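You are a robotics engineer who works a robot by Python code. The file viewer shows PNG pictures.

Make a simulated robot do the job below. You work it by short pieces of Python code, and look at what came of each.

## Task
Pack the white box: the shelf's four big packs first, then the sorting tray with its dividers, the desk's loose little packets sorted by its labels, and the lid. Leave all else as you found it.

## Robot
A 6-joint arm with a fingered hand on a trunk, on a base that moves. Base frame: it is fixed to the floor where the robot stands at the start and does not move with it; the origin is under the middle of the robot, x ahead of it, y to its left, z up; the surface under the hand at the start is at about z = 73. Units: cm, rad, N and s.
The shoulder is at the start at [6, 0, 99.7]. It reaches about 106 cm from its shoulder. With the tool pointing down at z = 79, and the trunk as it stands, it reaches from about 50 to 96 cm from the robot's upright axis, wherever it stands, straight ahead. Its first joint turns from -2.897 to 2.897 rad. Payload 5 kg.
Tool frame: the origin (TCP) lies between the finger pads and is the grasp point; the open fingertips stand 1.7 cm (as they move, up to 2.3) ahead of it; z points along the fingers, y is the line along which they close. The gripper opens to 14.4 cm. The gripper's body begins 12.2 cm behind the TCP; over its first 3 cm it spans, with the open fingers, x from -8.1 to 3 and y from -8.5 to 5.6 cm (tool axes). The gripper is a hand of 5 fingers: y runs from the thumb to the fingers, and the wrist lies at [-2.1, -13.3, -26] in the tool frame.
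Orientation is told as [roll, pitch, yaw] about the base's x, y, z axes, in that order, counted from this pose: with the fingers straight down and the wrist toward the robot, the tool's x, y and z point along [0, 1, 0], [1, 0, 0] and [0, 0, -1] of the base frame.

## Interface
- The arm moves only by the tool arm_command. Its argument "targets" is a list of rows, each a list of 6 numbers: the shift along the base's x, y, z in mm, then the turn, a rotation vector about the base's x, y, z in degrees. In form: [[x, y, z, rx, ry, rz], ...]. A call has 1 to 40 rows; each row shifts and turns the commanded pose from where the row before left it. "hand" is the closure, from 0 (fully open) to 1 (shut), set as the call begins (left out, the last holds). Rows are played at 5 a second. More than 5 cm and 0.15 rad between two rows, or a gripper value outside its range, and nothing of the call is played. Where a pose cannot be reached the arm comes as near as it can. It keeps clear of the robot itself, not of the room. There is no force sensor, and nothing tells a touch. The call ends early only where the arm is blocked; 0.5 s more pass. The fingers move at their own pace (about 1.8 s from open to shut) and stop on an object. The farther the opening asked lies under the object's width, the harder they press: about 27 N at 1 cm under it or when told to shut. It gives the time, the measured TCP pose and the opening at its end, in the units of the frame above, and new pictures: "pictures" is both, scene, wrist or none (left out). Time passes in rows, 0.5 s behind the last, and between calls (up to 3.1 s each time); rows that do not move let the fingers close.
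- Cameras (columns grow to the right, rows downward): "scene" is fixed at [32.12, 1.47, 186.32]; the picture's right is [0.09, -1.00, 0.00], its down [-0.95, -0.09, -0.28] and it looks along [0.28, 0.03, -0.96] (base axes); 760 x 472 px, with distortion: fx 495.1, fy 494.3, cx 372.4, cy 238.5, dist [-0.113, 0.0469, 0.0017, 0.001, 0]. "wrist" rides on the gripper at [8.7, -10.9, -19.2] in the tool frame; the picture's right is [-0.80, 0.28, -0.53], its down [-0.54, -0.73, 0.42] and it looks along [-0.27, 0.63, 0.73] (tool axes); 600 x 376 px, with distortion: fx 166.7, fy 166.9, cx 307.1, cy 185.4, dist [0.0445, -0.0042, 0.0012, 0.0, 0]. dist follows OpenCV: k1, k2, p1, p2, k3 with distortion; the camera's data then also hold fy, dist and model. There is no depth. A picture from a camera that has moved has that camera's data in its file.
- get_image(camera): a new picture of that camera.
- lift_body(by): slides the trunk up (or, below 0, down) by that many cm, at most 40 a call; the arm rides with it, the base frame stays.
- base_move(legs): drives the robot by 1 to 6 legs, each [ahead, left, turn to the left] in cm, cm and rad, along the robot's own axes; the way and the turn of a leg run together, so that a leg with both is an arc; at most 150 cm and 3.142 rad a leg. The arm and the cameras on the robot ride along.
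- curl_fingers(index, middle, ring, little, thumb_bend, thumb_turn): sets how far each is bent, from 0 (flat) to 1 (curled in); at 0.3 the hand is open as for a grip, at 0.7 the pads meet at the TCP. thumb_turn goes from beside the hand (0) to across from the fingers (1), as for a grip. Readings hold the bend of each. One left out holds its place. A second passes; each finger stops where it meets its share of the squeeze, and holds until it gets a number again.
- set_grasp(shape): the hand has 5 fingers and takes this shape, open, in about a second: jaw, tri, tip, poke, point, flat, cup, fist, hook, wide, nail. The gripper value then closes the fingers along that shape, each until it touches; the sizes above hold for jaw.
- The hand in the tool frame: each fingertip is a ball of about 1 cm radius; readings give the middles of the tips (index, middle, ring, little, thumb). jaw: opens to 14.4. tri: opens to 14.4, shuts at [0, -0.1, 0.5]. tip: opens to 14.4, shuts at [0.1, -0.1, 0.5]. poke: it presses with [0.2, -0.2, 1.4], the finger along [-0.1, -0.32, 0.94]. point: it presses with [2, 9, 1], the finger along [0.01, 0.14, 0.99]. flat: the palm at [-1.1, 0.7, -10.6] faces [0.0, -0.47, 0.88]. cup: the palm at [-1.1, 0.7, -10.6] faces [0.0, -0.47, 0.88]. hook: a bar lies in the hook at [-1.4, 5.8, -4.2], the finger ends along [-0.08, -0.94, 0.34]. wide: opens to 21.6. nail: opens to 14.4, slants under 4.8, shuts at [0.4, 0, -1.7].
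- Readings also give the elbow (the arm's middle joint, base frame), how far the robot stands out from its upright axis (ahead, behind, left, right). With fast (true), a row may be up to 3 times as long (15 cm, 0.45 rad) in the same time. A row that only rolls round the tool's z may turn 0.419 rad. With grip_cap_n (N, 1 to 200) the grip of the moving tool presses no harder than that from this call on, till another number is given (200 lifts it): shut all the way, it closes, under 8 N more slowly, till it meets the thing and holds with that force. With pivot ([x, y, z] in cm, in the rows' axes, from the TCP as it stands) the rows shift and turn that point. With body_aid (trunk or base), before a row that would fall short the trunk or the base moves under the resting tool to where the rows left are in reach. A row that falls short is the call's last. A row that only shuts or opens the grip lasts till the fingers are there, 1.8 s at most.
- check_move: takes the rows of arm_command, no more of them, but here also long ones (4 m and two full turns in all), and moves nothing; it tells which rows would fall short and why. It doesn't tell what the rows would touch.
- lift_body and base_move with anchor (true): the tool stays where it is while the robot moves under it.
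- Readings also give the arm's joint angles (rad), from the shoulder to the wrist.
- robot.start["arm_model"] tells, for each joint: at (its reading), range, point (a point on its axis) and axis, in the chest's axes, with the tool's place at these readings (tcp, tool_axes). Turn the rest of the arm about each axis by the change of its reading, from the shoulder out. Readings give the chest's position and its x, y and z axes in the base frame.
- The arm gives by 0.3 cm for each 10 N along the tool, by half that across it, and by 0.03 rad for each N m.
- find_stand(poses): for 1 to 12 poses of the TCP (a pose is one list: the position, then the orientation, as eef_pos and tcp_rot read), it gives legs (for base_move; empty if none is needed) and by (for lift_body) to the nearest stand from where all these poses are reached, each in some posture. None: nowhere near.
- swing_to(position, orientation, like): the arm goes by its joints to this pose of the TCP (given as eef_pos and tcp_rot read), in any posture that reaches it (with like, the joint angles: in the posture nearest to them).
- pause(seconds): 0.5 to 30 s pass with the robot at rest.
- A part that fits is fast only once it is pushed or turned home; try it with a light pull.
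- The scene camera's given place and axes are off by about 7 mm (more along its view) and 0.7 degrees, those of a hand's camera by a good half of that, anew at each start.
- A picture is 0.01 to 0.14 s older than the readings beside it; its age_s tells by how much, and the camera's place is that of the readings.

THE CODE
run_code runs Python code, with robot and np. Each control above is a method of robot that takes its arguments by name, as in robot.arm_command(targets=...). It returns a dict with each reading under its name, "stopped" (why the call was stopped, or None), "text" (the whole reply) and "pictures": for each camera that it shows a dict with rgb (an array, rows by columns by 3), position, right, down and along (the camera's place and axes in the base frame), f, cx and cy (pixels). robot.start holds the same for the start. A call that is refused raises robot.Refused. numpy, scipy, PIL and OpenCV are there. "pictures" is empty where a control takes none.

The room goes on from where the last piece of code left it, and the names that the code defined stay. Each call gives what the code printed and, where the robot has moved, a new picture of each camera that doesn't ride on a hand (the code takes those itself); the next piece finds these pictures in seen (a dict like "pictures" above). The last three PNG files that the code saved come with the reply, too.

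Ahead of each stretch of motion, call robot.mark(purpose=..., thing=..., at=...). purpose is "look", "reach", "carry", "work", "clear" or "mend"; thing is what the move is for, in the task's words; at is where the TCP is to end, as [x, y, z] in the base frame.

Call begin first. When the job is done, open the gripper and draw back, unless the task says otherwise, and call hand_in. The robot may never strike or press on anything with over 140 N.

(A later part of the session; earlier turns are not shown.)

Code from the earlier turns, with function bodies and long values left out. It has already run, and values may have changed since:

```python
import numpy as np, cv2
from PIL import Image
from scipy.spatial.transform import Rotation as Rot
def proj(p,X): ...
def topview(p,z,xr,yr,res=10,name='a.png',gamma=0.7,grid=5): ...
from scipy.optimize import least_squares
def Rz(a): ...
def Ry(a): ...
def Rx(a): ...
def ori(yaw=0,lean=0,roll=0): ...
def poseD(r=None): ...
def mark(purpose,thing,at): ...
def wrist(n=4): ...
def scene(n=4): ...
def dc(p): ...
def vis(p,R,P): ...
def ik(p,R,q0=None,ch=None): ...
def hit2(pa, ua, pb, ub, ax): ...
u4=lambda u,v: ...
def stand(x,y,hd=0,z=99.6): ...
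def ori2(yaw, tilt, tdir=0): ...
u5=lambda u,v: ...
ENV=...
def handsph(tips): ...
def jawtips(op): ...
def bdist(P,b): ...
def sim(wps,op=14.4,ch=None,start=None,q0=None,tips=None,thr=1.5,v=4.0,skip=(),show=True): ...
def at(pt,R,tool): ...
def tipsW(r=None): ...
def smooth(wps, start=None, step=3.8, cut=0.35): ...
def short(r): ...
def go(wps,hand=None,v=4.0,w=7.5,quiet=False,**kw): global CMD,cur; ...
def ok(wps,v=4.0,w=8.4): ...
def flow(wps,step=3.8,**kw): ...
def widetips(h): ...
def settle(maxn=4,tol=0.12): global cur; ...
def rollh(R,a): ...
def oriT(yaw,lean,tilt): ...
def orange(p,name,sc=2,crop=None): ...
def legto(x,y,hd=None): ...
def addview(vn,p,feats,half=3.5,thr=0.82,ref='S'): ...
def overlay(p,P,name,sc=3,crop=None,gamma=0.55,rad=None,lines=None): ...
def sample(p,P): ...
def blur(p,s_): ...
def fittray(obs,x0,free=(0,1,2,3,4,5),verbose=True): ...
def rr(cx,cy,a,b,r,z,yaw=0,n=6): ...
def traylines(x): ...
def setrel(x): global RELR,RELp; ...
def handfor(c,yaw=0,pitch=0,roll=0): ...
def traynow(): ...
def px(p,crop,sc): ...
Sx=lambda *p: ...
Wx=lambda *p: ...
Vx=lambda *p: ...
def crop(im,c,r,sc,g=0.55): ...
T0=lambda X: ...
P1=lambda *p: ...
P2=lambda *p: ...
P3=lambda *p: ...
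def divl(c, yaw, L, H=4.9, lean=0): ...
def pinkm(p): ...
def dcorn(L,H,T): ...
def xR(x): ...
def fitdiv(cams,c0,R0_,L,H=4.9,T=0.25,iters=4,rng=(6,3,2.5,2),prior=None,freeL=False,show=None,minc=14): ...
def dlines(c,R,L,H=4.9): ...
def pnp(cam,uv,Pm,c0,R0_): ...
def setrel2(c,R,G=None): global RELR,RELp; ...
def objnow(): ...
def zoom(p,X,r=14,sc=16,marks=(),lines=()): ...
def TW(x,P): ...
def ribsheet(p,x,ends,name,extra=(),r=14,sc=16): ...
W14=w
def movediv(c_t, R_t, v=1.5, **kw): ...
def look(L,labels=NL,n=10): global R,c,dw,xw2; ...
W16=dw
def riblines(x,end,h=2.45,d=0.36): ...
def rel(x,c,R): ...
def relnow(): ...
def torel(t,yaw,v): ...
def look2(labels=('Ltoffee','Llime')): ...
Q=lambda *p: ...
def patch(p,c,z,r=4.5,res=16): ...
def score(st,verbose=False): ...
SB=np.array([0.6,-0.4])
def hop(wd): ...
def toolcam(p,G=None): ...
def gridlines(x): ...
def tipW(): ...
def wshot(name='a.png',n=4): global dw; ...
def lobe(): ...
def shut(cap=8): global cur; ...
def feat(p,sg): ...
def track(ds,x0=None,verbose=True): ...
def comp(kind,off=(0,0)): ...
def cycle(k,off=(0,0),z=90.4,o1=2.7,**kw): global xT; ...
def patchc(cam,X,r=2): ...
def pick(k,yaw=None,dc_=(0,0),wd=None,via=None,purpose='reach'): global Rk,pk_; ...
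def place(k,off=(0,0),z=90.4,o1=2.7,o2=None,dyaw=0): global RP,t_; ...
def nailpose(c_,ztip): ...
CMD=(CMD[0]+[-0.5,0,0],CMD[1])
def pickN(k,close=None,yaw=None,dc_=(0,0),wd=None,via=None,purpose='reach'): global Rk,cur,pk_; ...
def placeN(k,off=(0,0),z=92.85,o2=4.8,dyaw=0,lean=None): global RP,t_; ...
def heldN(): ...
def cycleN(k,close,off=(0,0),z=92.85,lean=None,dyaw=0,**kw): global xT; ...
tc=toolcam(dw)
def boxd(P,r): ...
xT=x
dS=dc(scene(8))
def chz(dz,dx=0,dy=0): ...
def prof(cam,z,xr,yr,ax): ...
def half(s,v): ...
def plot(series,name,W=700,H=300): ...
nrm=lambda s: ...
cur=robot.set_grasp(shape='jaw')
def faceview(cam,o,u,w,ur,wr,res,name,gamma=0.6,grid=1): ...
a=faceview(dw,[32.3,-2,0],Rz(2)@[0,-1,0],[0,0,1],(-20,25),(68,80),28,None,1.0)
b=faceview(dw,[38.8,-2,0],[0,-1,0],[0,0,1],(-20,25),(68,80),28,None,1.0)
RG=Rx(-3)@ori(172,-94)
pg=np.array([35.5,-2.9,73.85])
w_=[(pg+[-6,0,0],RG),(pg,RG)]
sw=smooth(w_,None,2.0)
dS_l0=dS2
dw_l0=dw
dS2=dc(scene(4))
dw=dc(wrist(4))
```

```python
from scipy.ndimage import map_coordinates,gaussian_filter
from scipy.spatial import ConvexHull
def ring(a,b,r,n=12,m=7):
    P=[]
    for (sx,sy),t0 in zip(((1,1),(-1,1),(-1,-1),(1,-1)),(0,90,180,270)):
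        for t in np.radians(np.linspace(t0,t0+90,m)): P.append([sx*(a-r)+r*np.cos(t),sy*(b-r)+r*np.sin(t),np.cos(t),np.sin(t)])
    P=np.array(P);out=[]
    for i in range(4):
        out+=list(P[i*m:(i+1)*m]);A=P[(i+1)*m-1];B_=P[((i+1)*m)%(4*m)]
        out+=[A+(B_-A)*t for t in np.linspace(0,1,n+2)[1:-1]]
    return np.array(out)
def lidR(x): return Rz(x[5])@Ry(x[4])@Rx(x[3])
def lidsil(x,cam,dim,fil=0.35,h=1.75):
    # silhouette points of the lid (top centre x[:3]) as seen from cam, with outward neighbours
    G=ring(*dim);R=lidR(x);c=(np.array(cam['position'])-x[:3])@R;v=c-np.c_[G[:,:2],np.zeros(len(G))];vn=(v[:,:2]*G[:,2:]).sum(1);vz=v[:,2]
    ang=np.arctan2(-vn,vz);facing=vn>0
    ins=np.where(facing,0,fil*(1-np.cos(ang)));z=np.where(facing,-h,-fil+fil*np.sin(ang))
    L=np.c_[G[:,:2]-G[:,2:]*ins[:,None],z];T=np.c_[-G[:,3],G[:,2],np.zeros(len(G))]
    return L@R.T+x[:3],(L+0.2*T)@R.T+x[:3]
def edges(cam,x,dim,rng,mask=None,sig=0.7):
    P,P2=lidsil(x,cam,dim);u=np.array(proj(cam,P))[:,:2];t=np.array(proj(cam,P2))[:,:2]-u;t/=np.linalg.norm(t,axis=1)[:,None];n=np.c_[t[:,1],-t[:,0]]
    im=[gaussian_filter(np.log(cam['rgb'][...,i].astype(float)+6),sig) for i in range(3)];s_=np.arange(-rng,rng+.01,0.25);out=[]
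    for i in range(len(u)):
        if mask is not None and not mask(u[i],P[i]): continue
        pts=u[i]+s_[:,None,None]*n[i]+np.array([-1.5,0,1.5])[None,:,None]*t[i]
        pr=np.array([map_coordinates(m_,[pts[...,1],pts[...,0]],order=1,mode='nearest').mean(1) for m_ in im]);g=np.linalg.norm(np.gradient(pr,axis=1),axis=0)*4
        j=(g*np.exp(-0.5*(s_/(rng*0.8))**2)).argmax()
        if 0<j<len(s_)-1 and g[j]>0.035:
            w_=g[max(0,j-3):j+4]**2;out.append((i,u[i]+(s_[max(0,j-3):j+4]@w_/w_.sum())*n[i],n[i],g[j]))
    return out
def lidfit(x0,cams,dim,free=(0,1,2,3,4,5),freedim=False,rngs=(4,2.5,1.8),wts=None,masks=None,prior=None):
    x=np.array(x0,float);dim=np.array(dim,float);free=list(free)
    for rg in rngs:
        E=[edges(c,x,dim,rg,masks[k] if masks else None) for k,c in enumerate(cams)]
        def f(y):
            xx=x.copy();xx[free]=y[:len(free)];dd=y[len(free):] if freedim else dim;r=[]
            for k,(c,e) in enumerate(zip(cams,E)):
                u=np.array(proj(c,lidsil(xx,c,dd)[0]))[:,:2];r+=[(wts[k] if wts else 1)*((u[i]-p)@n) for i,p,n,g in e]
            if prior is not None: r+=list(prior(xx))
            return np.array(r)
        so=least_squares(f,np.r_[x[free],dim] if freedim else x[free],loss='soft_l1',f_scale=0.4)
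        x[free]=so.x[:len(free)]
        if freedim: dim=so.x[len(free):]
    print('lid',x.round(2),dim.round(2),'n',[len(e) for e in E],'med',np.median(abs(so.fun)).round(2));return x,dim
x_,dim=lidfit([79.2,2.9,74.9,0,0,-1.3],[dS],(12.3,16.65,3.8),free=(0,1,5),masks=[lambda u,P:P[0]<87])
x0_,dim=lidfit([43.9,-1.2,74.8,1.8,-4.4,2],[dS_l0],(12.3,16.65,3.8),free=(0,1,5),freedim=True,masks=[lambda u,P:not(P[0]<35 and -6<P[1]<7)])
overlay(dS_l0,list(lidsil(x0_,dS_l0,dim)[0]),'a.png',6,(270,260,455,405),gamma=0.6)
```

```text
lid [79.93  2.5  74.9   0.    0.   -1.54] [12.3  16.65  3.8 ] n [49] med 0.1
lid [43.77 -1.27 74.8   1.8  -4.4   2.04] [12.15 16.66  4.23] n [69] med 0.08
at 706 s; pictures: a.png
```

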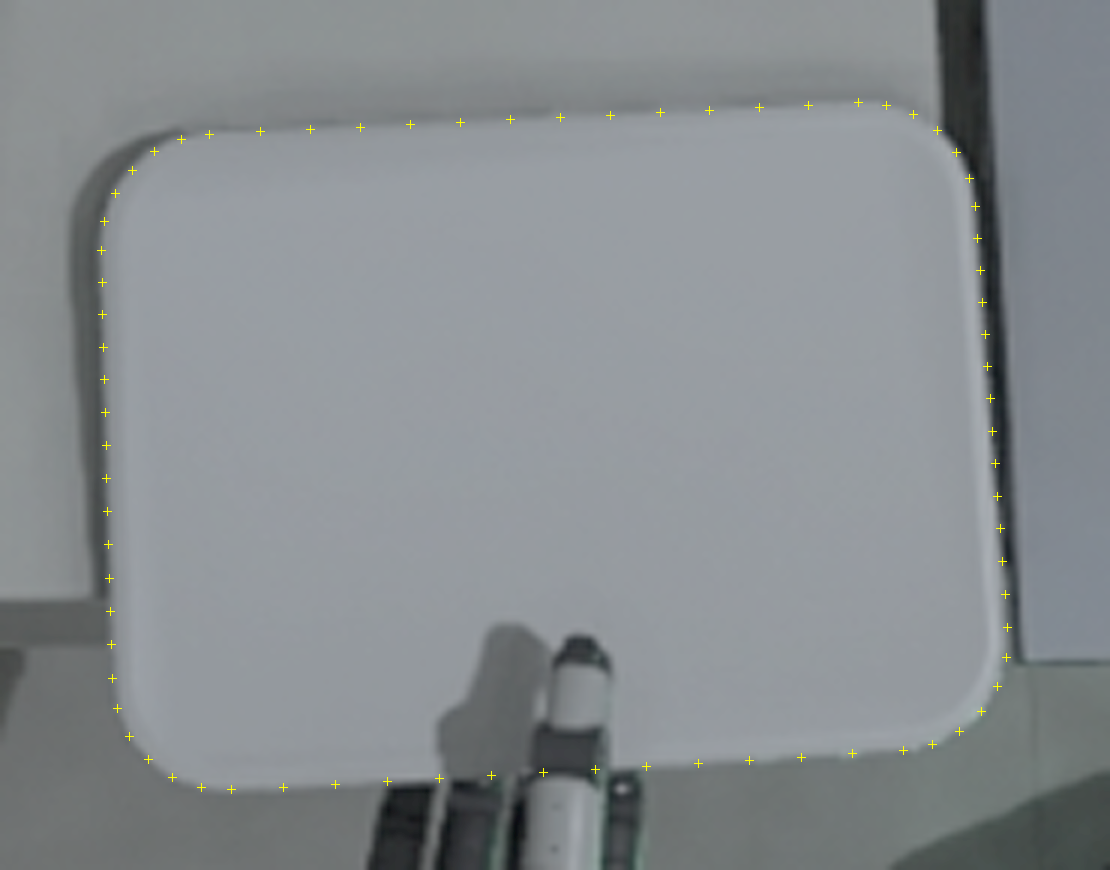

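```python
def toS(c):
    q=dict(c);q['position']=np.array(c['position'])-np.r_[SB,0];return q
def handmask(u,P):   # wrist picture: leave out the hand
    return not cv2.pointPolygonTest(np.array([[292,218],[305,188],[345,140],[375,130],[600,190],[600,376],[440,300],[405,246],[372,258],[330,268],[290,245]],np.float32),(float(u[0]),float(u[1])),False)>0 and 2<u[0]<598 and 2<u[1]<374
def smask(pg_): return lambda u,P: not(abs(P[0]-pg_[0]+3)<5 and -4.5<P[1]-pg_[1]<10.5)
x_,_=lidfit(x0_,[dS_l0,toS(dw_l0)],dim,masks=[smask(pg),handmask],wts=[1,0.6])
x1,_=lidfit([43.6,-1.2,77.6,3,1.5,1.8],[dS2,toS(dw)],dim,masks=[smask(pg),handmask],wts=[1,0.6],rngs=(6,4,2.5,1.8))
overlay(toS(dw),list(lidsil(x1,toS(dw),dim)[0]),'a.png',4,(180,130,450,320),gamma=0.6)
overlay(dS2,list(lidsil(x1,dS2,dim)[0]),'b.png',6,(270,260,455,405),gamma=0.6)
x1s,_=lidfit(x1,[dS2],dim,masks=[smask(pg)])
x1w,_=lidfit(x1,[toS(dw)],dim,masks=[handmask])
```

```text
lid [43.69 -1.34 74.87  2.68 -5.94  1.97] [12.15 16.66  4.23] n [68, 67] med 0.16
lid [43.61 -1.36 78.21  2.91  1.81  1.99] [12.15 16.66  4.23] n [68, 67] med 0.27
lid [43.68 -1.31 77.57  2.36  0.73  1.83] [12.15 16.66  4.23] n [68] med 0.13
lid [43.17 -1.28 78.34  2.65  2.19  1.29] [12.15 16.66  4.23] n [67] med 0.1
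at 706 s; pictures: a.png, b.png
```

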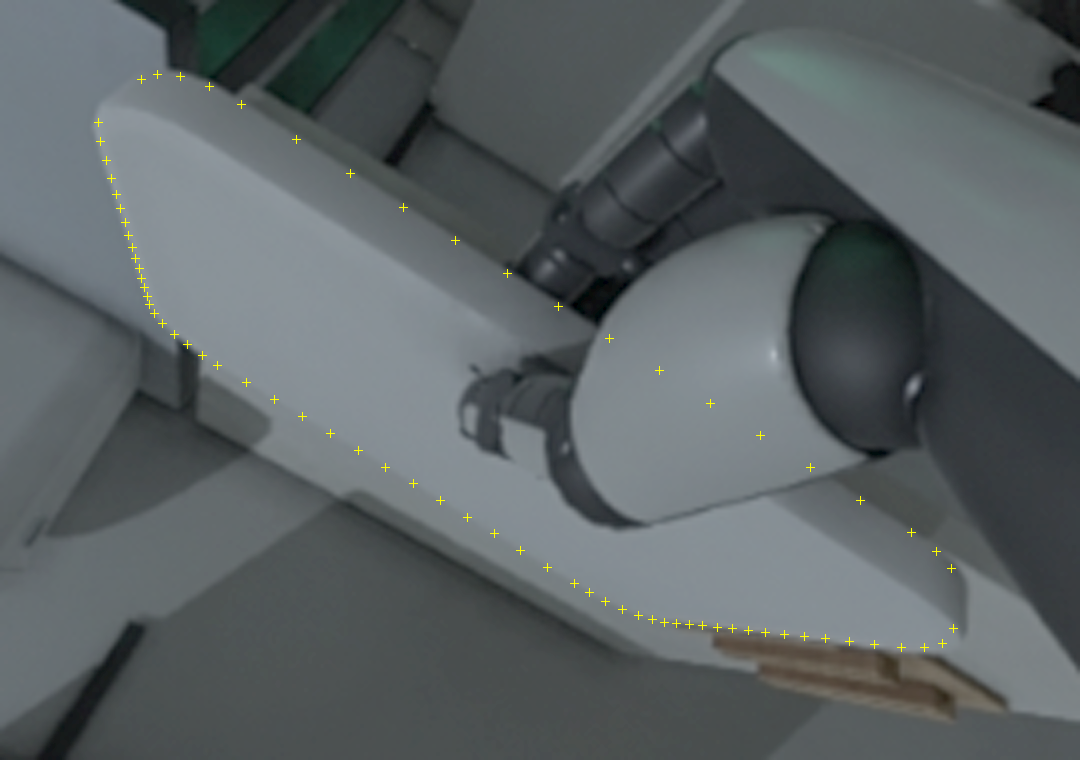

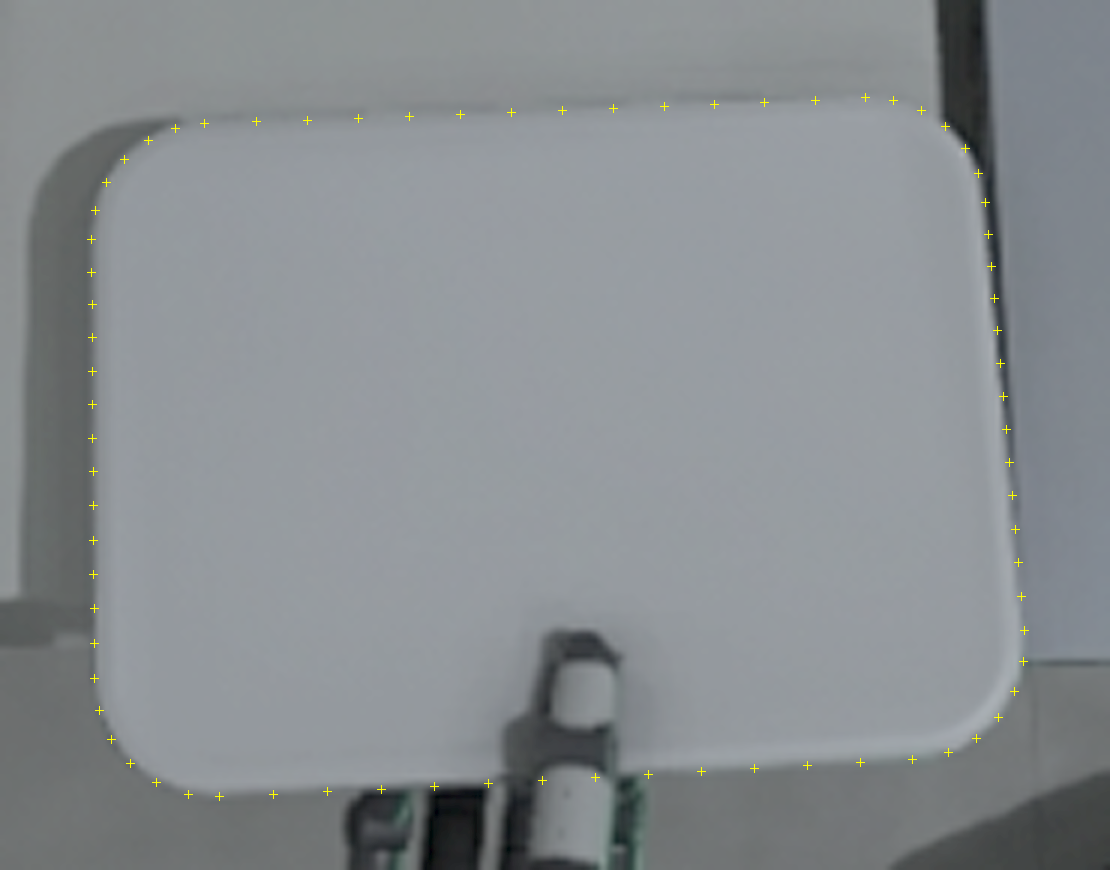

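```python
def tcam(w):
    t=dict(tc);t['rgb']=w['rgb'];return t
ims=[faceview(tcam(w_),[1.2,0,0],[0,0,1],[0,-1,0],(-14,4),(-10,8),36,None,0.6) for w_ in (dw,W14,W16,dw_l0)]
Image.fromarray(np.vstack([np.hstack(ims[:2]),np.hstack(ims[2:])])).save('a.png')
```

```text
at 706 s; pictures: a.png
```

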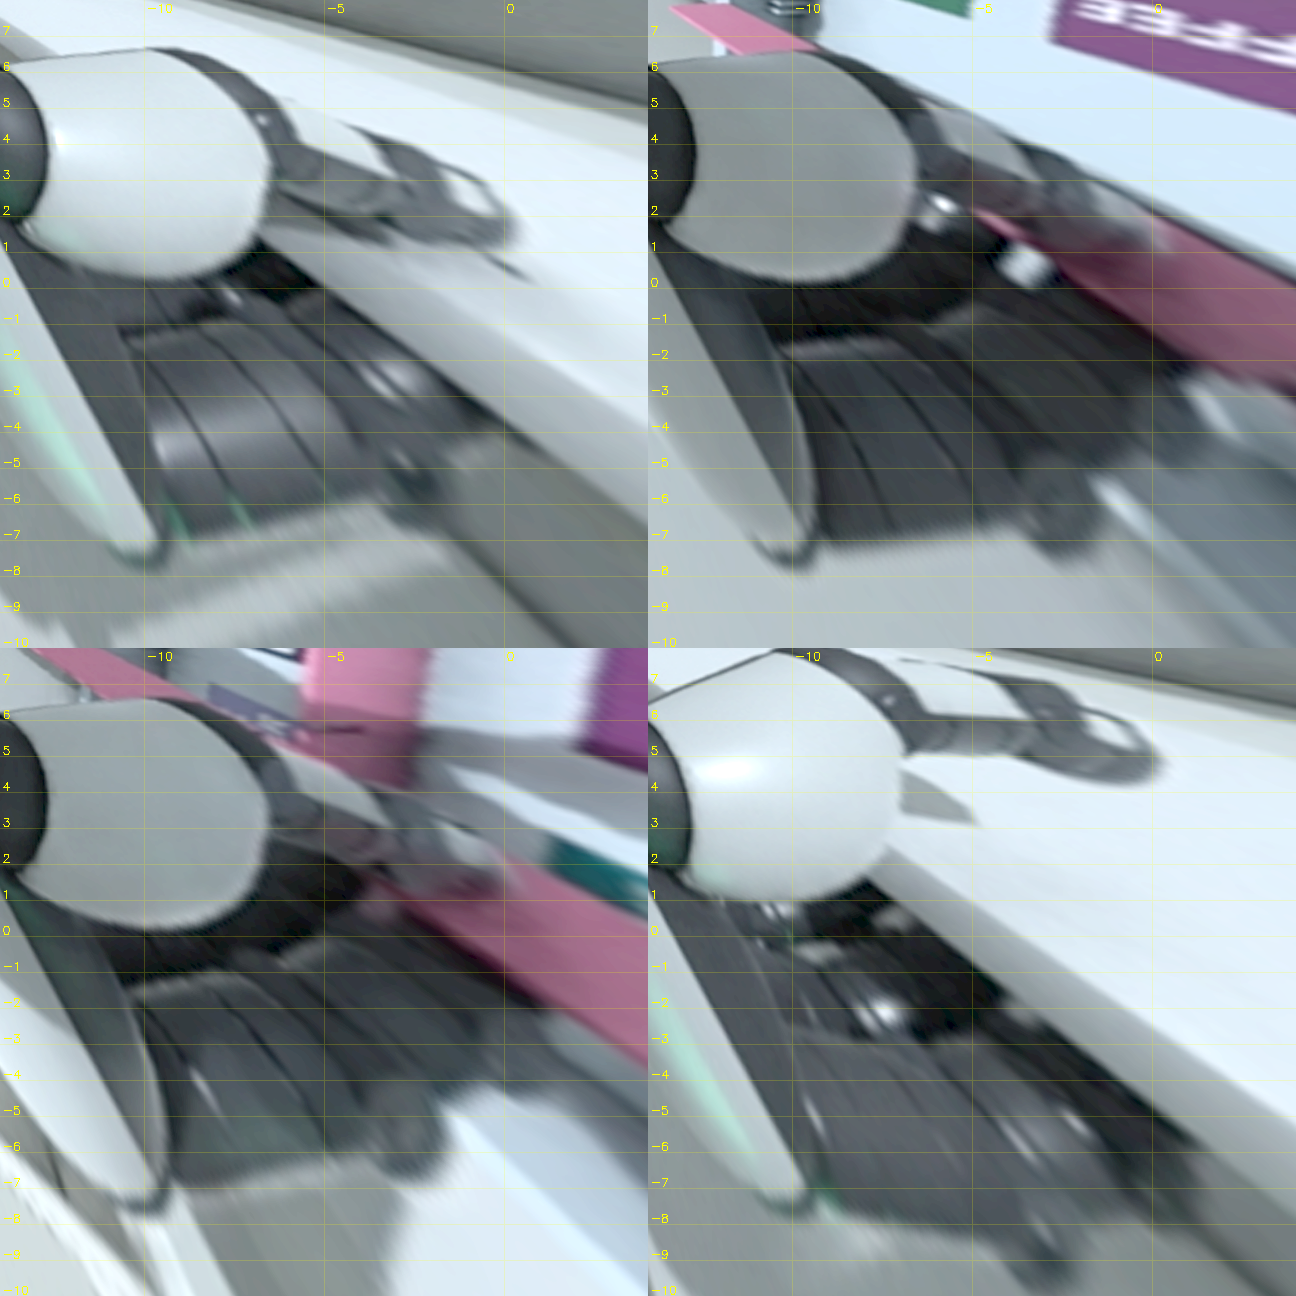

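```python
xl=np.array([43.63,-1.33,77.9,2.7,1.7,1.9])
def setlid(x):
    global Lp,LR
    p,R=poseD(cur);Lp=R.T@(x[:3]+np.r_[SB,0]-p);LR=R.T@lidR(x)
setlid(xl);Lw0=x1w.copy();G0=poseD(cur)
def lidnow(G=None):
    p,R=G or poseD(cur);M=R@LR;e=Rot.from_matrix(M).as_euler('ZYX',degrees=True);return np.r_[p+R@Lp-np.r_[SB,0],e[2],e[1],e[0]]
def handL(x):
    R=lidR(x)@LR.T;return (x[:3]+np.r_[SB,0]-R@Lp,R)
FH=np.array([11.97,0,-0.2])
def hook(th,d,dz=0,dy=0,dyaw=0,roll=0):
    x=np.r_[0,0,0,roll,th,xT[5]+dyaw];F=np.r_[xT[:2],91.7+dz]+Rz(xT[5])@[11.9+d,dy,0];x[:3]=F-lidR(x)@FH;return x
xs=[track(dc(scene(4))) for i in range(3)];xT=np.mean(xs,0);print(xT)
L1=np.array([45,-3,90,1.5,4,1.]);L2=np.array([53,-12,99,0,8,-1.]);L3=hook(14,-6,3.6);L4=hook(15,0.8,2.6)
wL=[handL(x) for x in (L1,L2,L3,L4)]
jt=cur['fingertips']
sim(wL+[handL(hook(15,0.8,0)),handL(hook(12.5,0.2,0))],tips=jt,thr=3,skip=('lid',))
sw=smooth(wL,None,3.0);print(len(sw),ok(sw))
for w_ in sw:
    x=lidnow(w_[:2]);G=ring(*dim);P=np.vstack([np.c_[G[:,:2],np.full(len(G),z_)] for z_ in (0,-1.75)])@lidR(x).T+x[:3]+np.r_[SB,0]
    print(x.round(1),{k:round(float(bdist(P,ENV[k]).min()),1) for k in ('box','wshelf','wall','rack')})
```

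```text
tray [ 81.21 -35.89  -4.8 ] med 0.44
tray [ 81.21 -35.89  -4.78] med 0.45
tray [ 81.21 -35.9   -4.78] med 0.44
[ 81.21 -35.89  86.35   0.     0.    -4.79]
0 [36.73 -4.22 90.2 ] err 0.0 dq 0.09 min|q6| 1.44 [-1.45  0.3   0.    1.85 -1.48  1.55 -1.6 ] {}
1 [ 44.75 -12.92  99.84] err 0.0 dq 0.09 min|q6| 1.52 [-1.23  0.05  0.    1.87 -1.41  1.52 -1.93] {}
2 [ 67.43 -35.77 100.15] err 0.0 dq 0.08 min|q6| 0.99 [-0.5   0.06  0.    1.79 -1.06  0.99 -2.35] {}
3 [ 74.29 -36.34  99.5 ] err 0.0 dq 0.11 min|q6| 0.98 [-0.43  0.23  0.    1.59 -0.99  0.98 -2.46] {'box': (2.4, 'pip2')}
4 [ 74.29 -36.34  96.9 ] err 0.0 dq 0.07 min|q6| 0.92 [-0.43  0.25  0.    1.63 -1.01  0.92 -2.39] {'box': (-0.2, 'pip2')}
5 [ 73.49 -36.27  96.01] err 0.0 dq 0.13 min|q6| 0.87 [-0.44  0.22  0.    1.71 -1.09  0.87 -2.25] {'box': (-1.2, 'pip2')}
22 True
[44.1 -1.9 80.9  2.4  2.4  1.9] {'box': 12.8, 'wshelf': 28.3, 'wall': 39.6, 'rack': 6.7}
[44.4 -2.2 83.7  2.1  2.9  1.6] {'box': 12.5, 'wshelf': 26.1, 'wall': 39.4, 'rack': 8.6}
[44.7 -2.6 86.6  1.8  3.4  1.3] {'box': 12.1, 'wshelf': 23.9, 'wall': 39.1, 'rack': 10.9}
[45.4 -3.4 89.3  1.5  4.   1. ] {'box': 11.3, 'wshelf': 21.8, 'wall': 38.5, 'rack': 13.4}
[46.6 -4.8 91.6  1.2  4.8  0.6] {'box': 10.1, 'wshelf': 19.5, 'wall': 37.4, 'rack': 15.9}
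[48.1 -6.5 93.5  0.9  5.5  0.2] {'box': 8.5, 'wshelf': 17.3, 'wall': 36.0, 'rack': 18.3}
[49.7 -8.2 95.2  0.6  6.3 -0.1] {'box': 7.2, 'wshelf': 15.1, 'wall': 34.4, 'rack': 20.6}
[ 51.3 -10.1  96.9   0.4   7.1  -0.5] {'box': 5.9, 'wshelf': 12.9, 'wall': 32.7, 'rack': 23.0}
[ 53.1 -12.   98.1   0.2   7.9  -0.9] {'box': 4.9, 'wshelf': 10.8, 'wall': 30.8, 'rack': 25.1}
[ 55.1 -14.2  98.8   0.    8.5  -1.3] {'box': 3.9, 'wshelf': 8.8, 'wall': 28.8, 'rack': 27.0}
[ 57.2 -16.4  98.9   0.    9.1  -1.7] {'box': 3.4, 'wshelf': 7.1, 'wall': 26.6, 'rack': 28.6}
[ 59.3 -18.5  98.8   0.    9.7  -2. ] {'box': 3.3, 'wshelf': 5.9, 'wall': 24.5, 'rack': 30.2}
[ 61.4 -20.7  98.8   0.   10.2  -2.4] {'box': 3.1, 'wshelf': 5.4, 'wall': 22.3, 'rack': 32.1}
[ 63.5 -22.9  98.7   0.1  10.8  -2.8] {'box': 2.9, 'wshelf': 5.2, 'wall': 20.2, 'rack': 33.9}
[ 65.6 -25.1  98.7   0.   11.3  -3.1] {'box': 2.7, 'wshelf': 4.9, 'wall': 18.0, 'rack': 35.8}
[ 67.7 -27.2  98.6   0.   11.9  -3.5] {'box': 2.6, 'wshelf': 4.5, 'wall': 15.9, 'rack': 37.8}
[ 69.8 -29.4  98.5   0.   12.5  -3.8] {'box': 2.4, 'wshelf': 4.2, 'wall': 13.7, 'rack': 39.7}
[ 71.9 -31.6  98.5   0.   13.   -4.2] {'box': 2.2, 'wshelf': 3.8, 'wall': 11.6, 'rack': 41.7}
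[ 74.  -33.8  98.4   0.   13.6  -4.5] {'box': 2.1, 'wshelf': 3.4, 'wall': 9.5, 'rack': 43.6}
[ 76.5 -35.3  98.3   0.   14.1  -4.8] {'box': 1.8, 'wshelf': 3.6, 'wall': 6.9, 'rack': 45.1}
[ 79.4 -35.7  97.9   0.   14.6  -4.8] {'box': 1.4, 'wshelf': 3.5, 'wall': 4.0, 'rack': 45.7}
[ 82.4 -36.   97.6  -0.   15.   -4.8] {'box': 1.0, 'wshelf': 3.4, 'wall': 1.1, 'rack': 46.2}
at 706 s; pictures: scene
```

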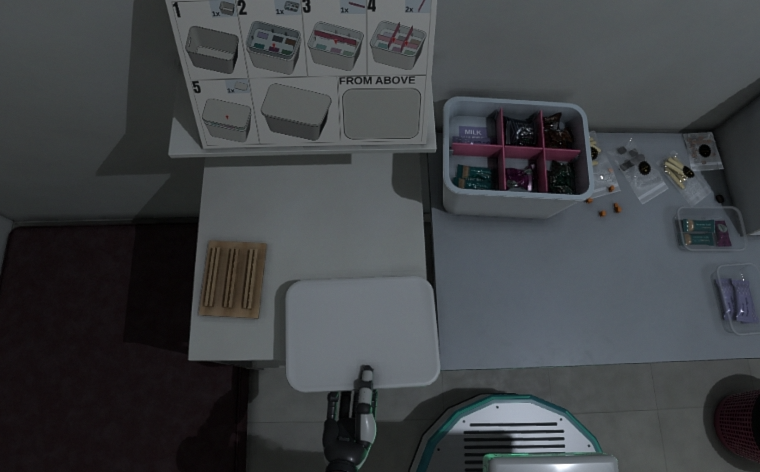

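```python
dST=dc(scene(16))
topview(dST,88,(68,97),(-56,-18),res=30,name='a.png',gamma=0.45,grid=0);
```

```text
at 706 s; pictures: a.png
```

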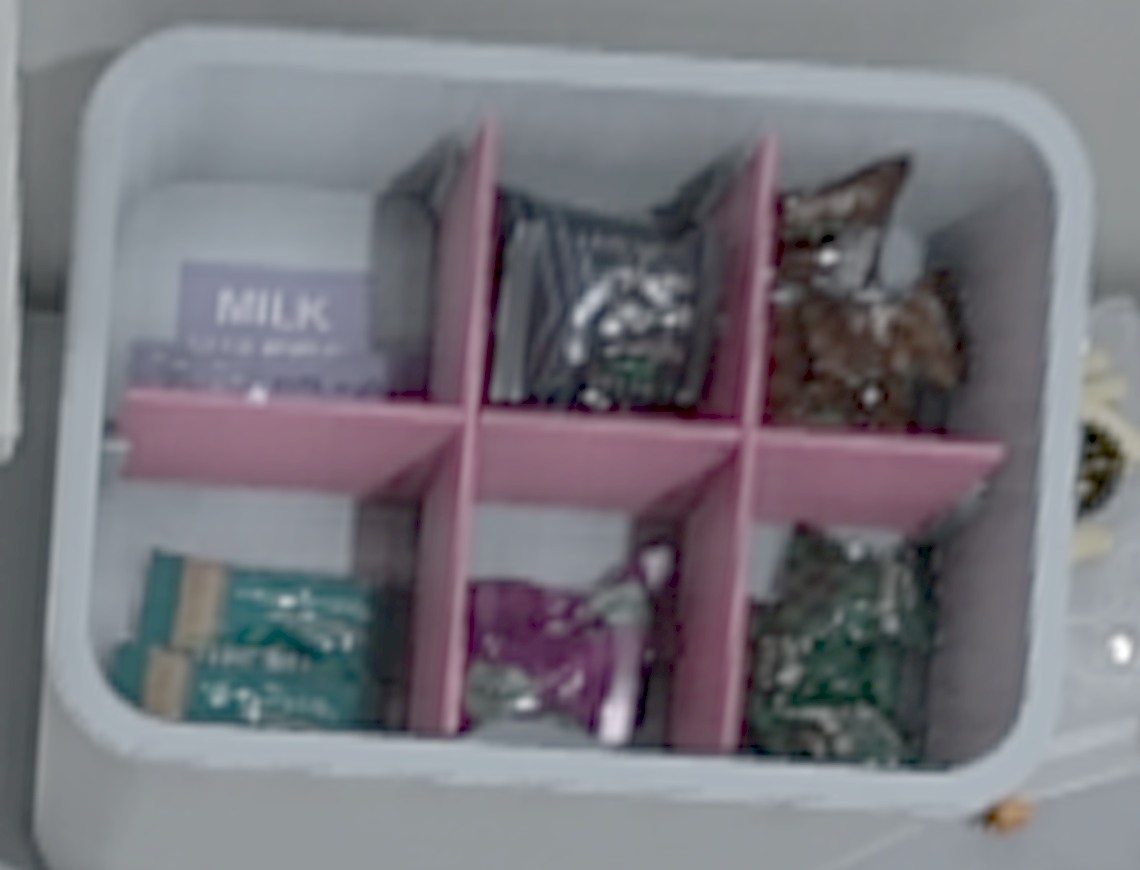

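```python
L3=hook(13,-4,4.3)
sw=smooth([handL(x) for x in (L1,L2+[0,0,0.3,0,0,0],hook(12,-9,4.8),L3)],None,3.0);assert ok(sw)
go(sw,w=8.4)
print(cur['fingertips'])
dS3=dc(scene(6));dw=dc(wrist(5))
xp=lidnow();print('pred',xp.round(2))
def wtrack(dw,xp):
    # change of the lid in the hand, from the wrist picture, against the first wrist fit
    p,R=poseD(cur);M0=G0[1].T@lidR(Lw0);c0=G0[1].T@(Lw0[:3]+np.r_[SB,0]-G0[0])
    e=Rot.from_matrix(R@M0).as_euler('ZYX',degrees=True);x0=np.r_[p+R@c0-np.r_[SB,0],e[2],e[1],e[0]]
    x,_=lidfit(x0,[toS(dw)],dim,masks=[handmask],rngs=(4,2.5,1.8));print('change in hand',(x-x0).round(2));return x-x0,x
d_,xw=wtrack(dw,xp)
overlay(toS(dw),list(lidsil(xw,toS(dw),dim)[0]),'a.png',4,(180,110,450,320),gamma=0.6)
overlay(dS3,list(lidsil(xp+d_,dS3,dim)[0]),'b.png',6,(430,75,615,225),gamma=0.6)
```

```text
t 710.9 tcp [ 69.24 -35.96 100.49] err [-0.09 -0.03 -0.  ] rot err [-0.27 -0.28 -0.1 ] open 0.01 q [-0.489, 0.094, 0.0, 1.759, -1.079, 0.974, -2.328] trunk [-29.9, 29.1]  
[[0.59, 0.79, 0.71], [-1.57, 0.63, 0.4], [-3.94, 0.15, -0.03], [-6.03, 0.54, -1.75], [-0.03, -1.16, 0.47]]
pred [ 77.41 -35.64  98.93  -0.25  12.7   -4.94]
lid [ 76.99 -34.97  99.32   2.6   14.38  -2.49] [12.15 16.66  4.23] n [69] med 0.08
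change in hand [-0.06  0.55 -0.12  3.03  1.22  3.1 ]
at 711 s; pictures: scene, a.png, b.png
```

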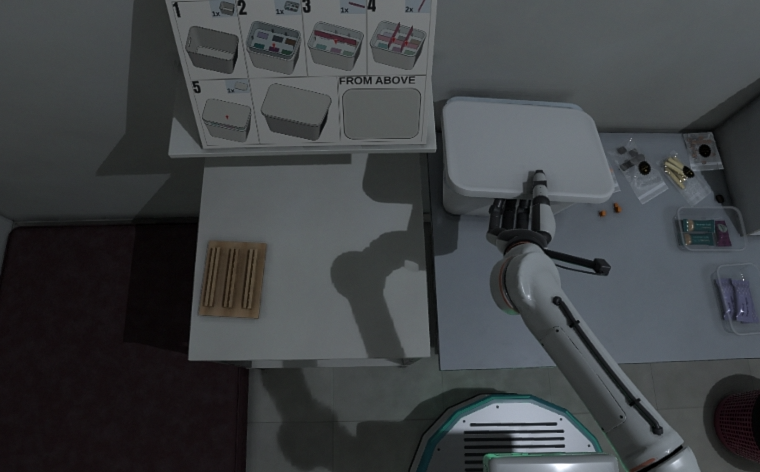

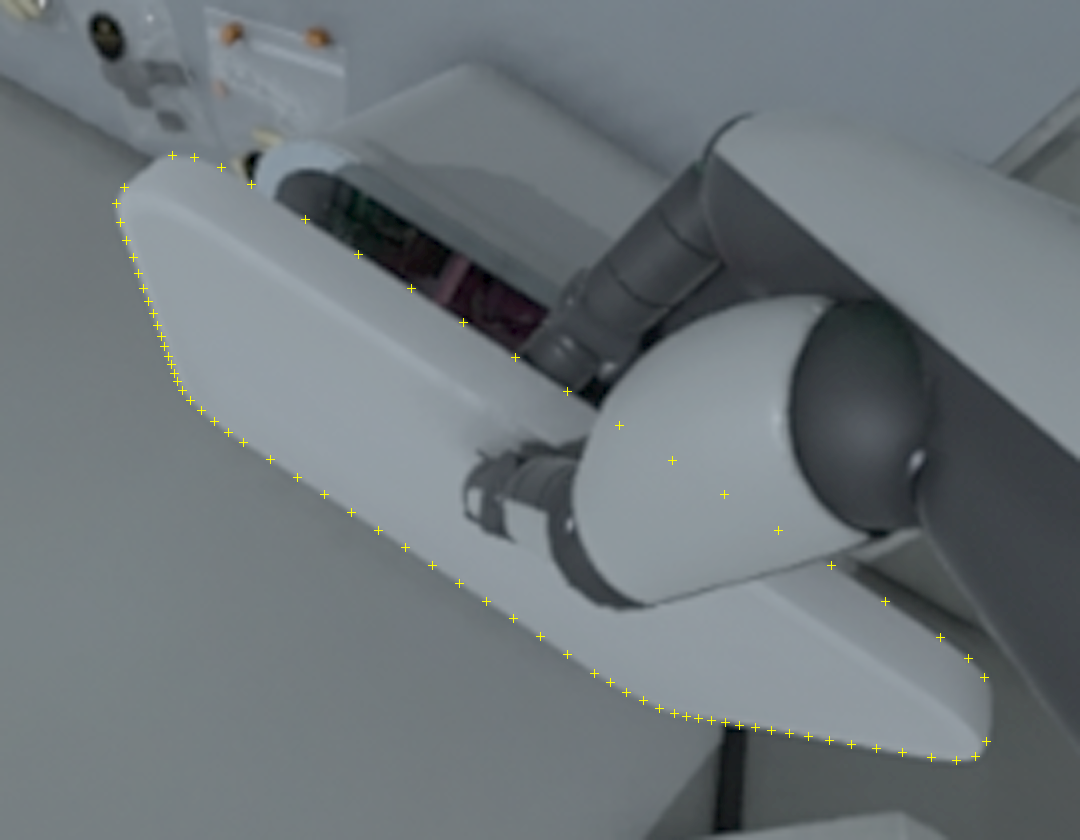

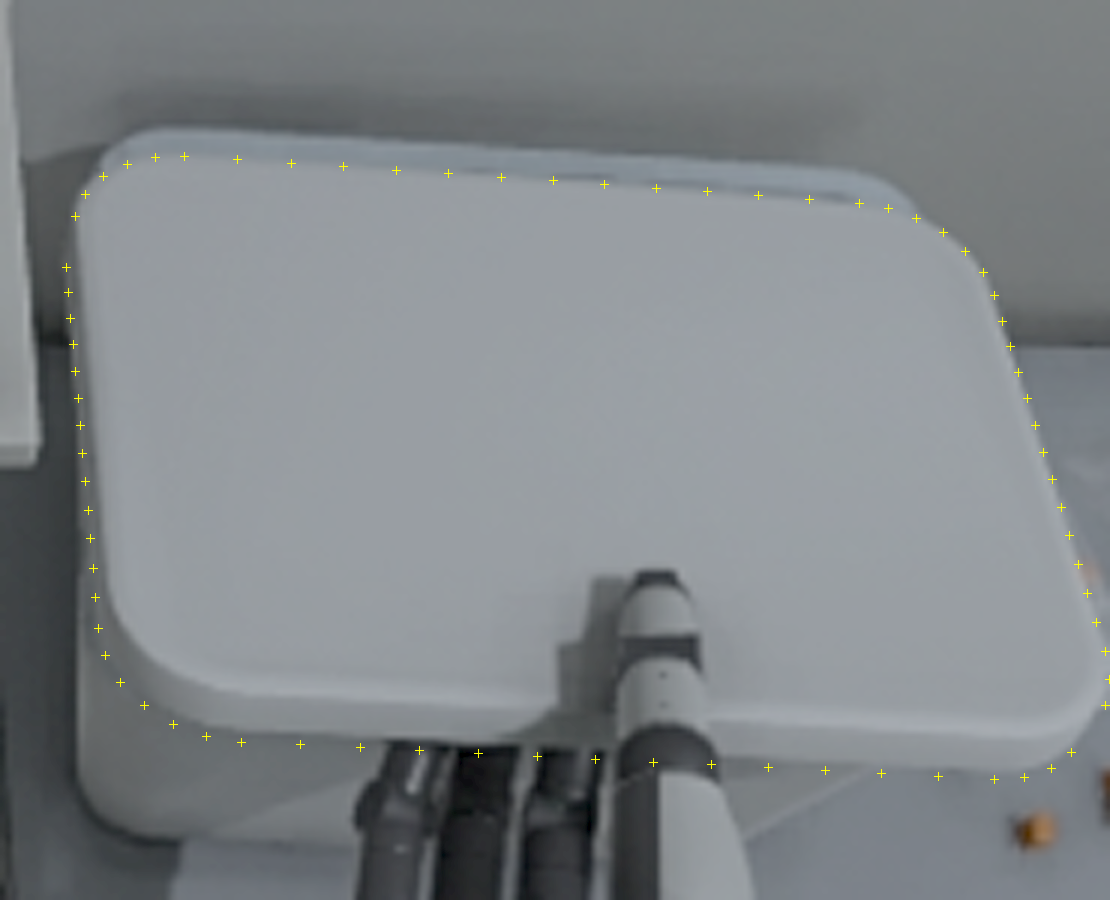

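```python
def smask2(p): return lambda u,P: not(P[0]<p[0]+2 and -4<P[1]-p[1]<11)
def lidmeas(x0,dS_,dw_,sr=(3,2,1.5),smk=None):
    p,R=poseD(cur);t=tipsW();pin=(t[4]+(t[0]*0.6+t[1]*0.4))/2-np.r_[SB,0]
    xw,_=lidfit(x0+WB,[toS(dw_)],dim,masks=[handmask],rngs=(4,2.5,1.8))
    pr=lambda x:[3*(x[3]-xw[3]+WB[3]),3*(x[4]-xw[4]+WB[4]),12*(((pin-x[:3])@lidR(x))[2]+0.1)]
    x,_=lidfit(xw-WB,[dS_],dim,masks=[smk or smask2(p)],rngs=sr,prior=pr);return x,xw
WB=Lw0-xl;print(WB)
x2,xw=lidmeas(xp+d_,dS3,dw)
overlay(dS3,list(lidsil(x2,dS3,dim)[0]),'b.png',6,(430,75,620,225),gamma=0.6)
print('joint');xj,_=lidfit(x2,[dS3,toS(dw)],dim,masks=[smask2(poseD(cur)[0]),handmask],wts=[1,0.5],rngs=(2.5,1.8))
print('scene only');xj,_=lidfit(x2,[dS3],dim,masks=[smask2(poseD(cur)[0])],rngs=(2.5,1.8))
```

```text
[-0.46  0.05  0.44 -0.05  0.49 -0.61]
lid [ 76.97 -34.96  99.33   2.6   14.41  -2.48] [12.15 16.66  4.23] n [69] med 0.06
lid [ 77.69 -35.08  98.58   2.31  14.87  -2.35] [12.15 16.66  4.23] n [68] med 0.18
joint
lid [ 77.37 -34.9   99.14   2.66  14.84  -2.16] [12.15 16.66  4.23] n [67, 68] med 0.2
scene only
lid [ 77.57 -34.96  98.86   2.26  15.36  -2.54] [12.15 16.66  4.23] n [68] med 0.13
at 711 s; pictures: b.png
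```

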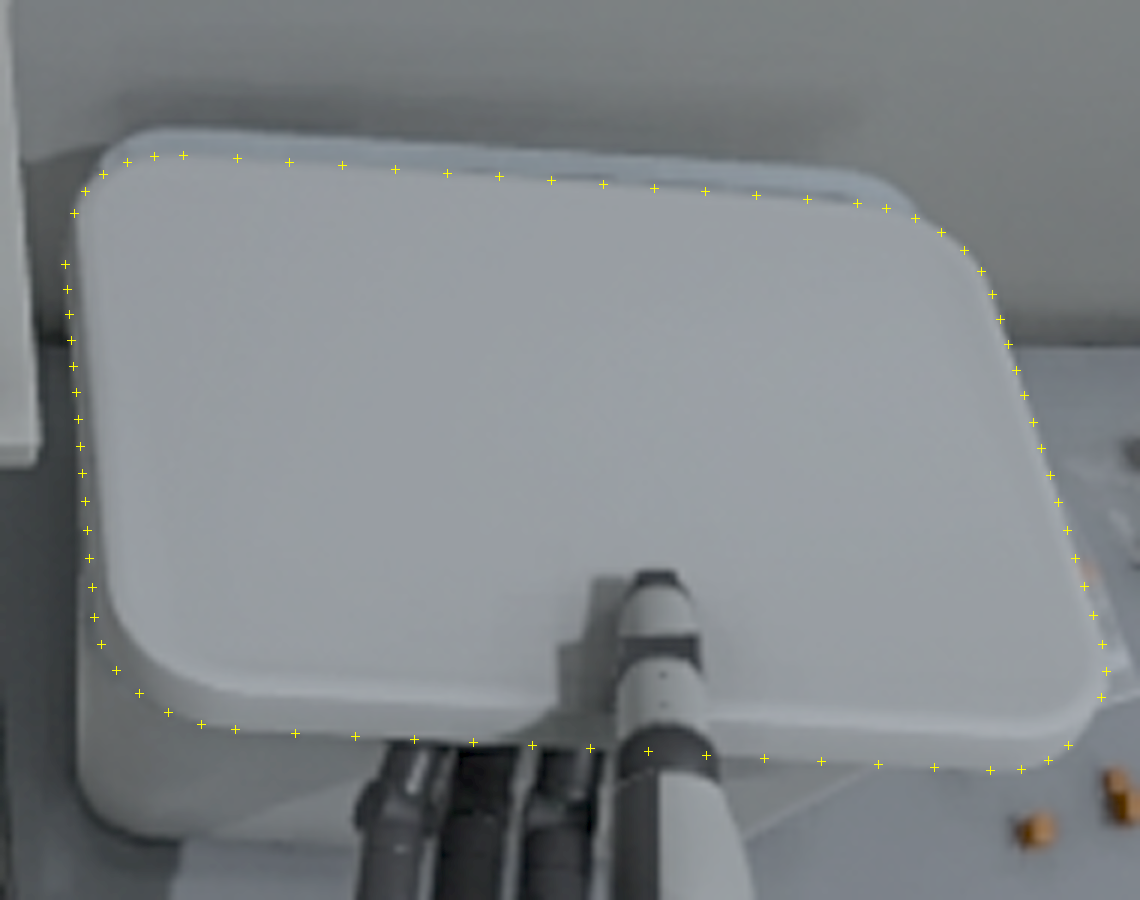

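```python
x2=np.array([77.62,-35.02,98.72,2.4,14.8,-2.35]);setlid(x2)
tg=hook(16,0.8,2.2);print(tg)
sw=smooth([handL(hook(15.5,-0.6,3.3)),handL(tg)],None,1.4);assert ok(sw)
go(sw);print(cur['fingertips'])
dS3=dc(scene(6));dw=dc(wrist(5));xp=lidnow();print('pred',xp.round(2))
x3,xw=lidmeas(xp,dS3,dw)
def rel(x):
    F=x[:3]+lidR(x)@FH;v=(F-np.r_[xT[:2],91.7])@Rz(xT[5]);return dict(d=round(v[0]-11.9,2),dy=round(v[1],2),dz=round(v[2],2),roll=round(x[3],2),th=round(x[4],2),dyaw=round(x[5]-xT[5],2))
print(rel(xp),rel(x3),rel(xw-WB),sep='\n')
overlay(dS3,list(lidsil(x3,dS3,dim)[0]),'b.png',6,(430,70,620,225),gamma=0.6)
overlay(toS(dw),[],'a.png',4,(180,110,450,320),gamma=0.6)
```

```text
[ 82.45 -36.    97.39   0.    16.    -4.79]
t 712.3 tcp [ 74.07 -36.59  99.33] err [-0.03 -0.01 -0.06] rot err [-0.19 -0.49 -0.25] open 0.01 q [-0.457, 0.244, 0.0, 1.602, -1.103, 1.018, -2.372] trunk [-29.9, 29.1]  
[[0.59, 0.79, 0.71], [-1.57, 0.63, 0.4], [-3.94, 0.15, -0.03], [-6.03, 0.54, -1.75], [-0.03, -1.16, 0.47]]
pred [ 82.43 -36.05  97.41  -0.16  15.49  -5.08]
lid [ 81.81 -35.89  97.92  -0.25  15.12  -5.1 ] [12.15 16.66  4.23] n [69] med 0.08
lid [ 82.48 -36.34  97.03   0.33  15.03  -4.38] [12.15 16.66  4.23] n [68] med 0.21
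{'d': np.float64(0.82), 'dy': np.float64(-0.12), 'dz': np.float64(2.32), 'roll': np.float64(-0.16), 'th': np.float64(15.49), 'dyaw': np.float64(-0.29)}
{'d': np.float64(0.91), 'dy': np.float64(-0.26), 'dz': np.float64(2.03), 'roll': np.float64(0.33), 'th': np.float64(15.03), 'dyaw': np.float64(0.41)}
{'d': np.float64(0.69), 'dy': np.float64(0.1), 'dz': np.float64(2.57), 'roll': np.float64(-0.2), 'th': np.float64(14.63), 'dyaw': np.float64(0.29)}
at 712 s; pictures: scene, b.png, a.png
```

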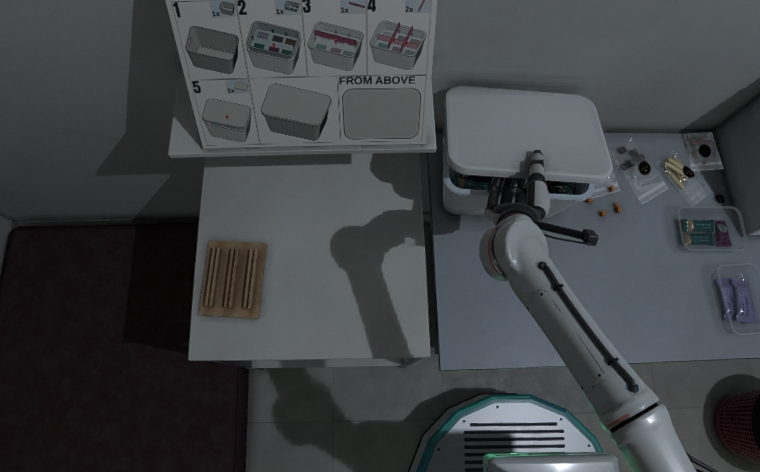

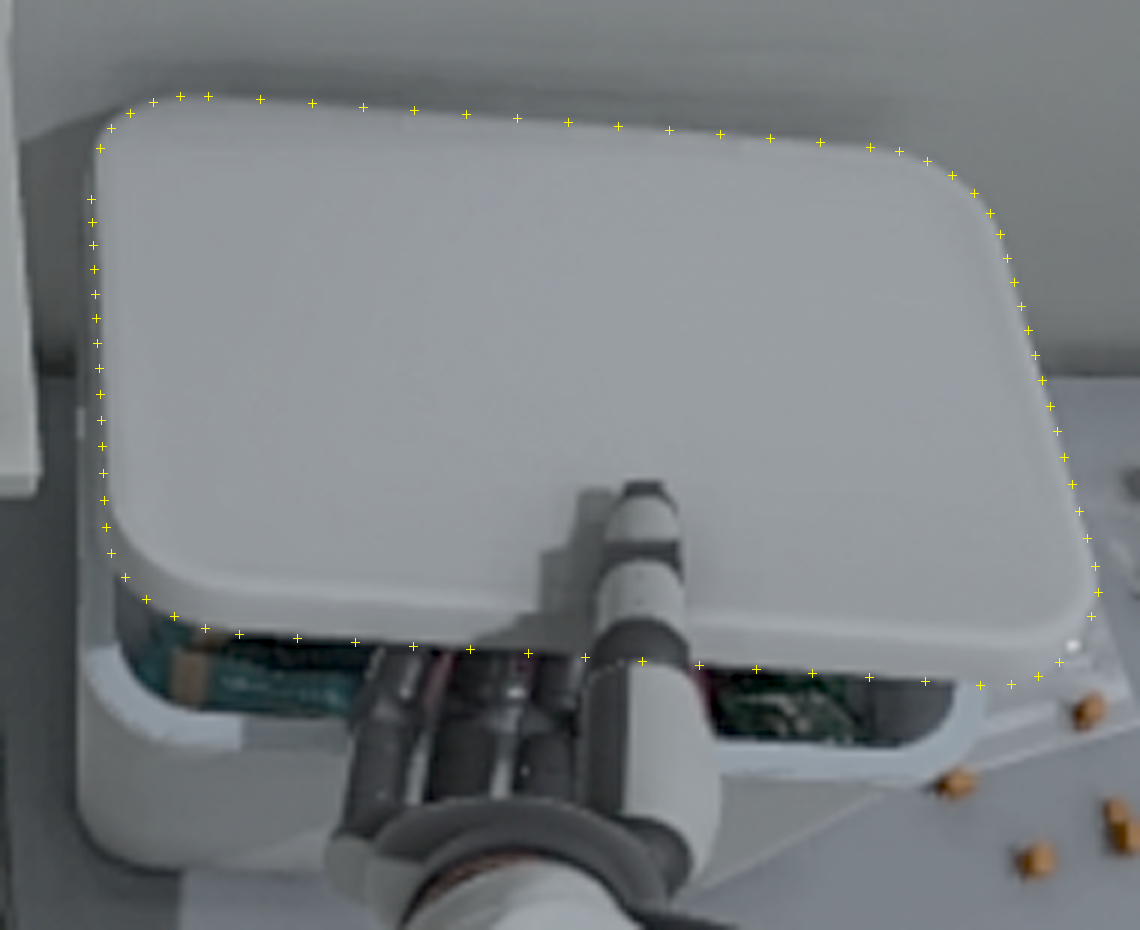

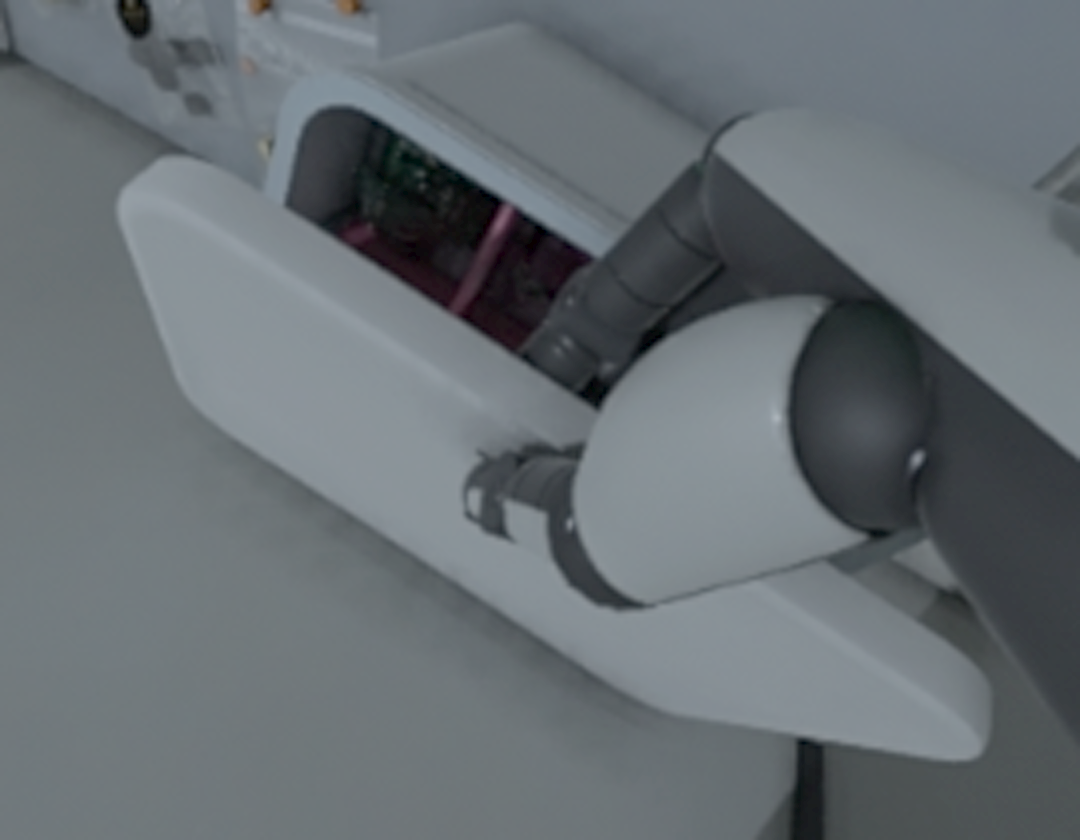

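```python
x3=hook(15.1,0.8,2.3,dy=-0.08,dyaw=0.2,roll=0);setlid(x3)
e=poseD(cur)[0]-CMD[0];eR=poseD(cur)[1]@CMD[1].T
def handC(x):
    p,R=handL(x);return (p-e,eR.T@R)
go([(*handC(hook(15.1,0.8,0.8)),0.6),(*handC(hook(15.1,0.8,-0.2)),0.4)]);print(cur['fingertips'])
dS3=dc(scene(6));dw=dc(wrist(5));xp=lidnow()
x4,xw=lidmeas(xp,dS3,dw)
fl=lambda d:{k:float(v) for k,v in d.items()}
print(fl(rel(xp)),fl(rel(x4)),fl(rel(xw-WB)),sep='\n')
overlay(dS3,list(lidsil(x4,dS3,dim)[0]),'b.png',6,(430,70,620,225),gamma=0.6)
overlay(toS(dw),[],'a.png',4,(180,110,450,320),gamma=0.6)
```

```text
t 713.8 tcp [ 74.16 -36.36  97.23] err [0.04 0.07 0.34] rot err [-0.08 -0.23  0.21] open 0.01 q [-0.459, 0.26, 0.0, 1.63, -1.115, 0.979, -2.318] trunk [-29.9, 29.1]  
[[0.81, 0.83, 0.63], [-1.51, 0.47, 0.39], [-3.97, 0.17, 0.0], [-6.03, 0.54, -1.75], [0.14, -1.16, 0.37]]
lid [ 81.84 -35.8   95.92  -0.65  15.18  -6.04] [12.15 16.66  4.23] n [69] med 0.06
lid [ 82.41 -36.11  95.3   -0.77  14.91  -5.66] [12.15 16.66  4.23] n [68] med 0.21
{'d': 0.84, 'dy': 0.26, 'dz': 0.11, 'roll': 0.09, 'th': 15.37, 'dyaw': 0.48}
{'d': 0.83, 'dy': -0.29, 'dz': 0.33, 'roll': -0.77, 'th': 14.91, 'dyaw': -0.87}
{'d': 0.72, 'dy': -0.0, 'dz': 0.55, 'roll': -0.6, 'th': 14.69, 'dyaw': -0.65}
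at 714 s; pictures: scene, b.png, a.png
```

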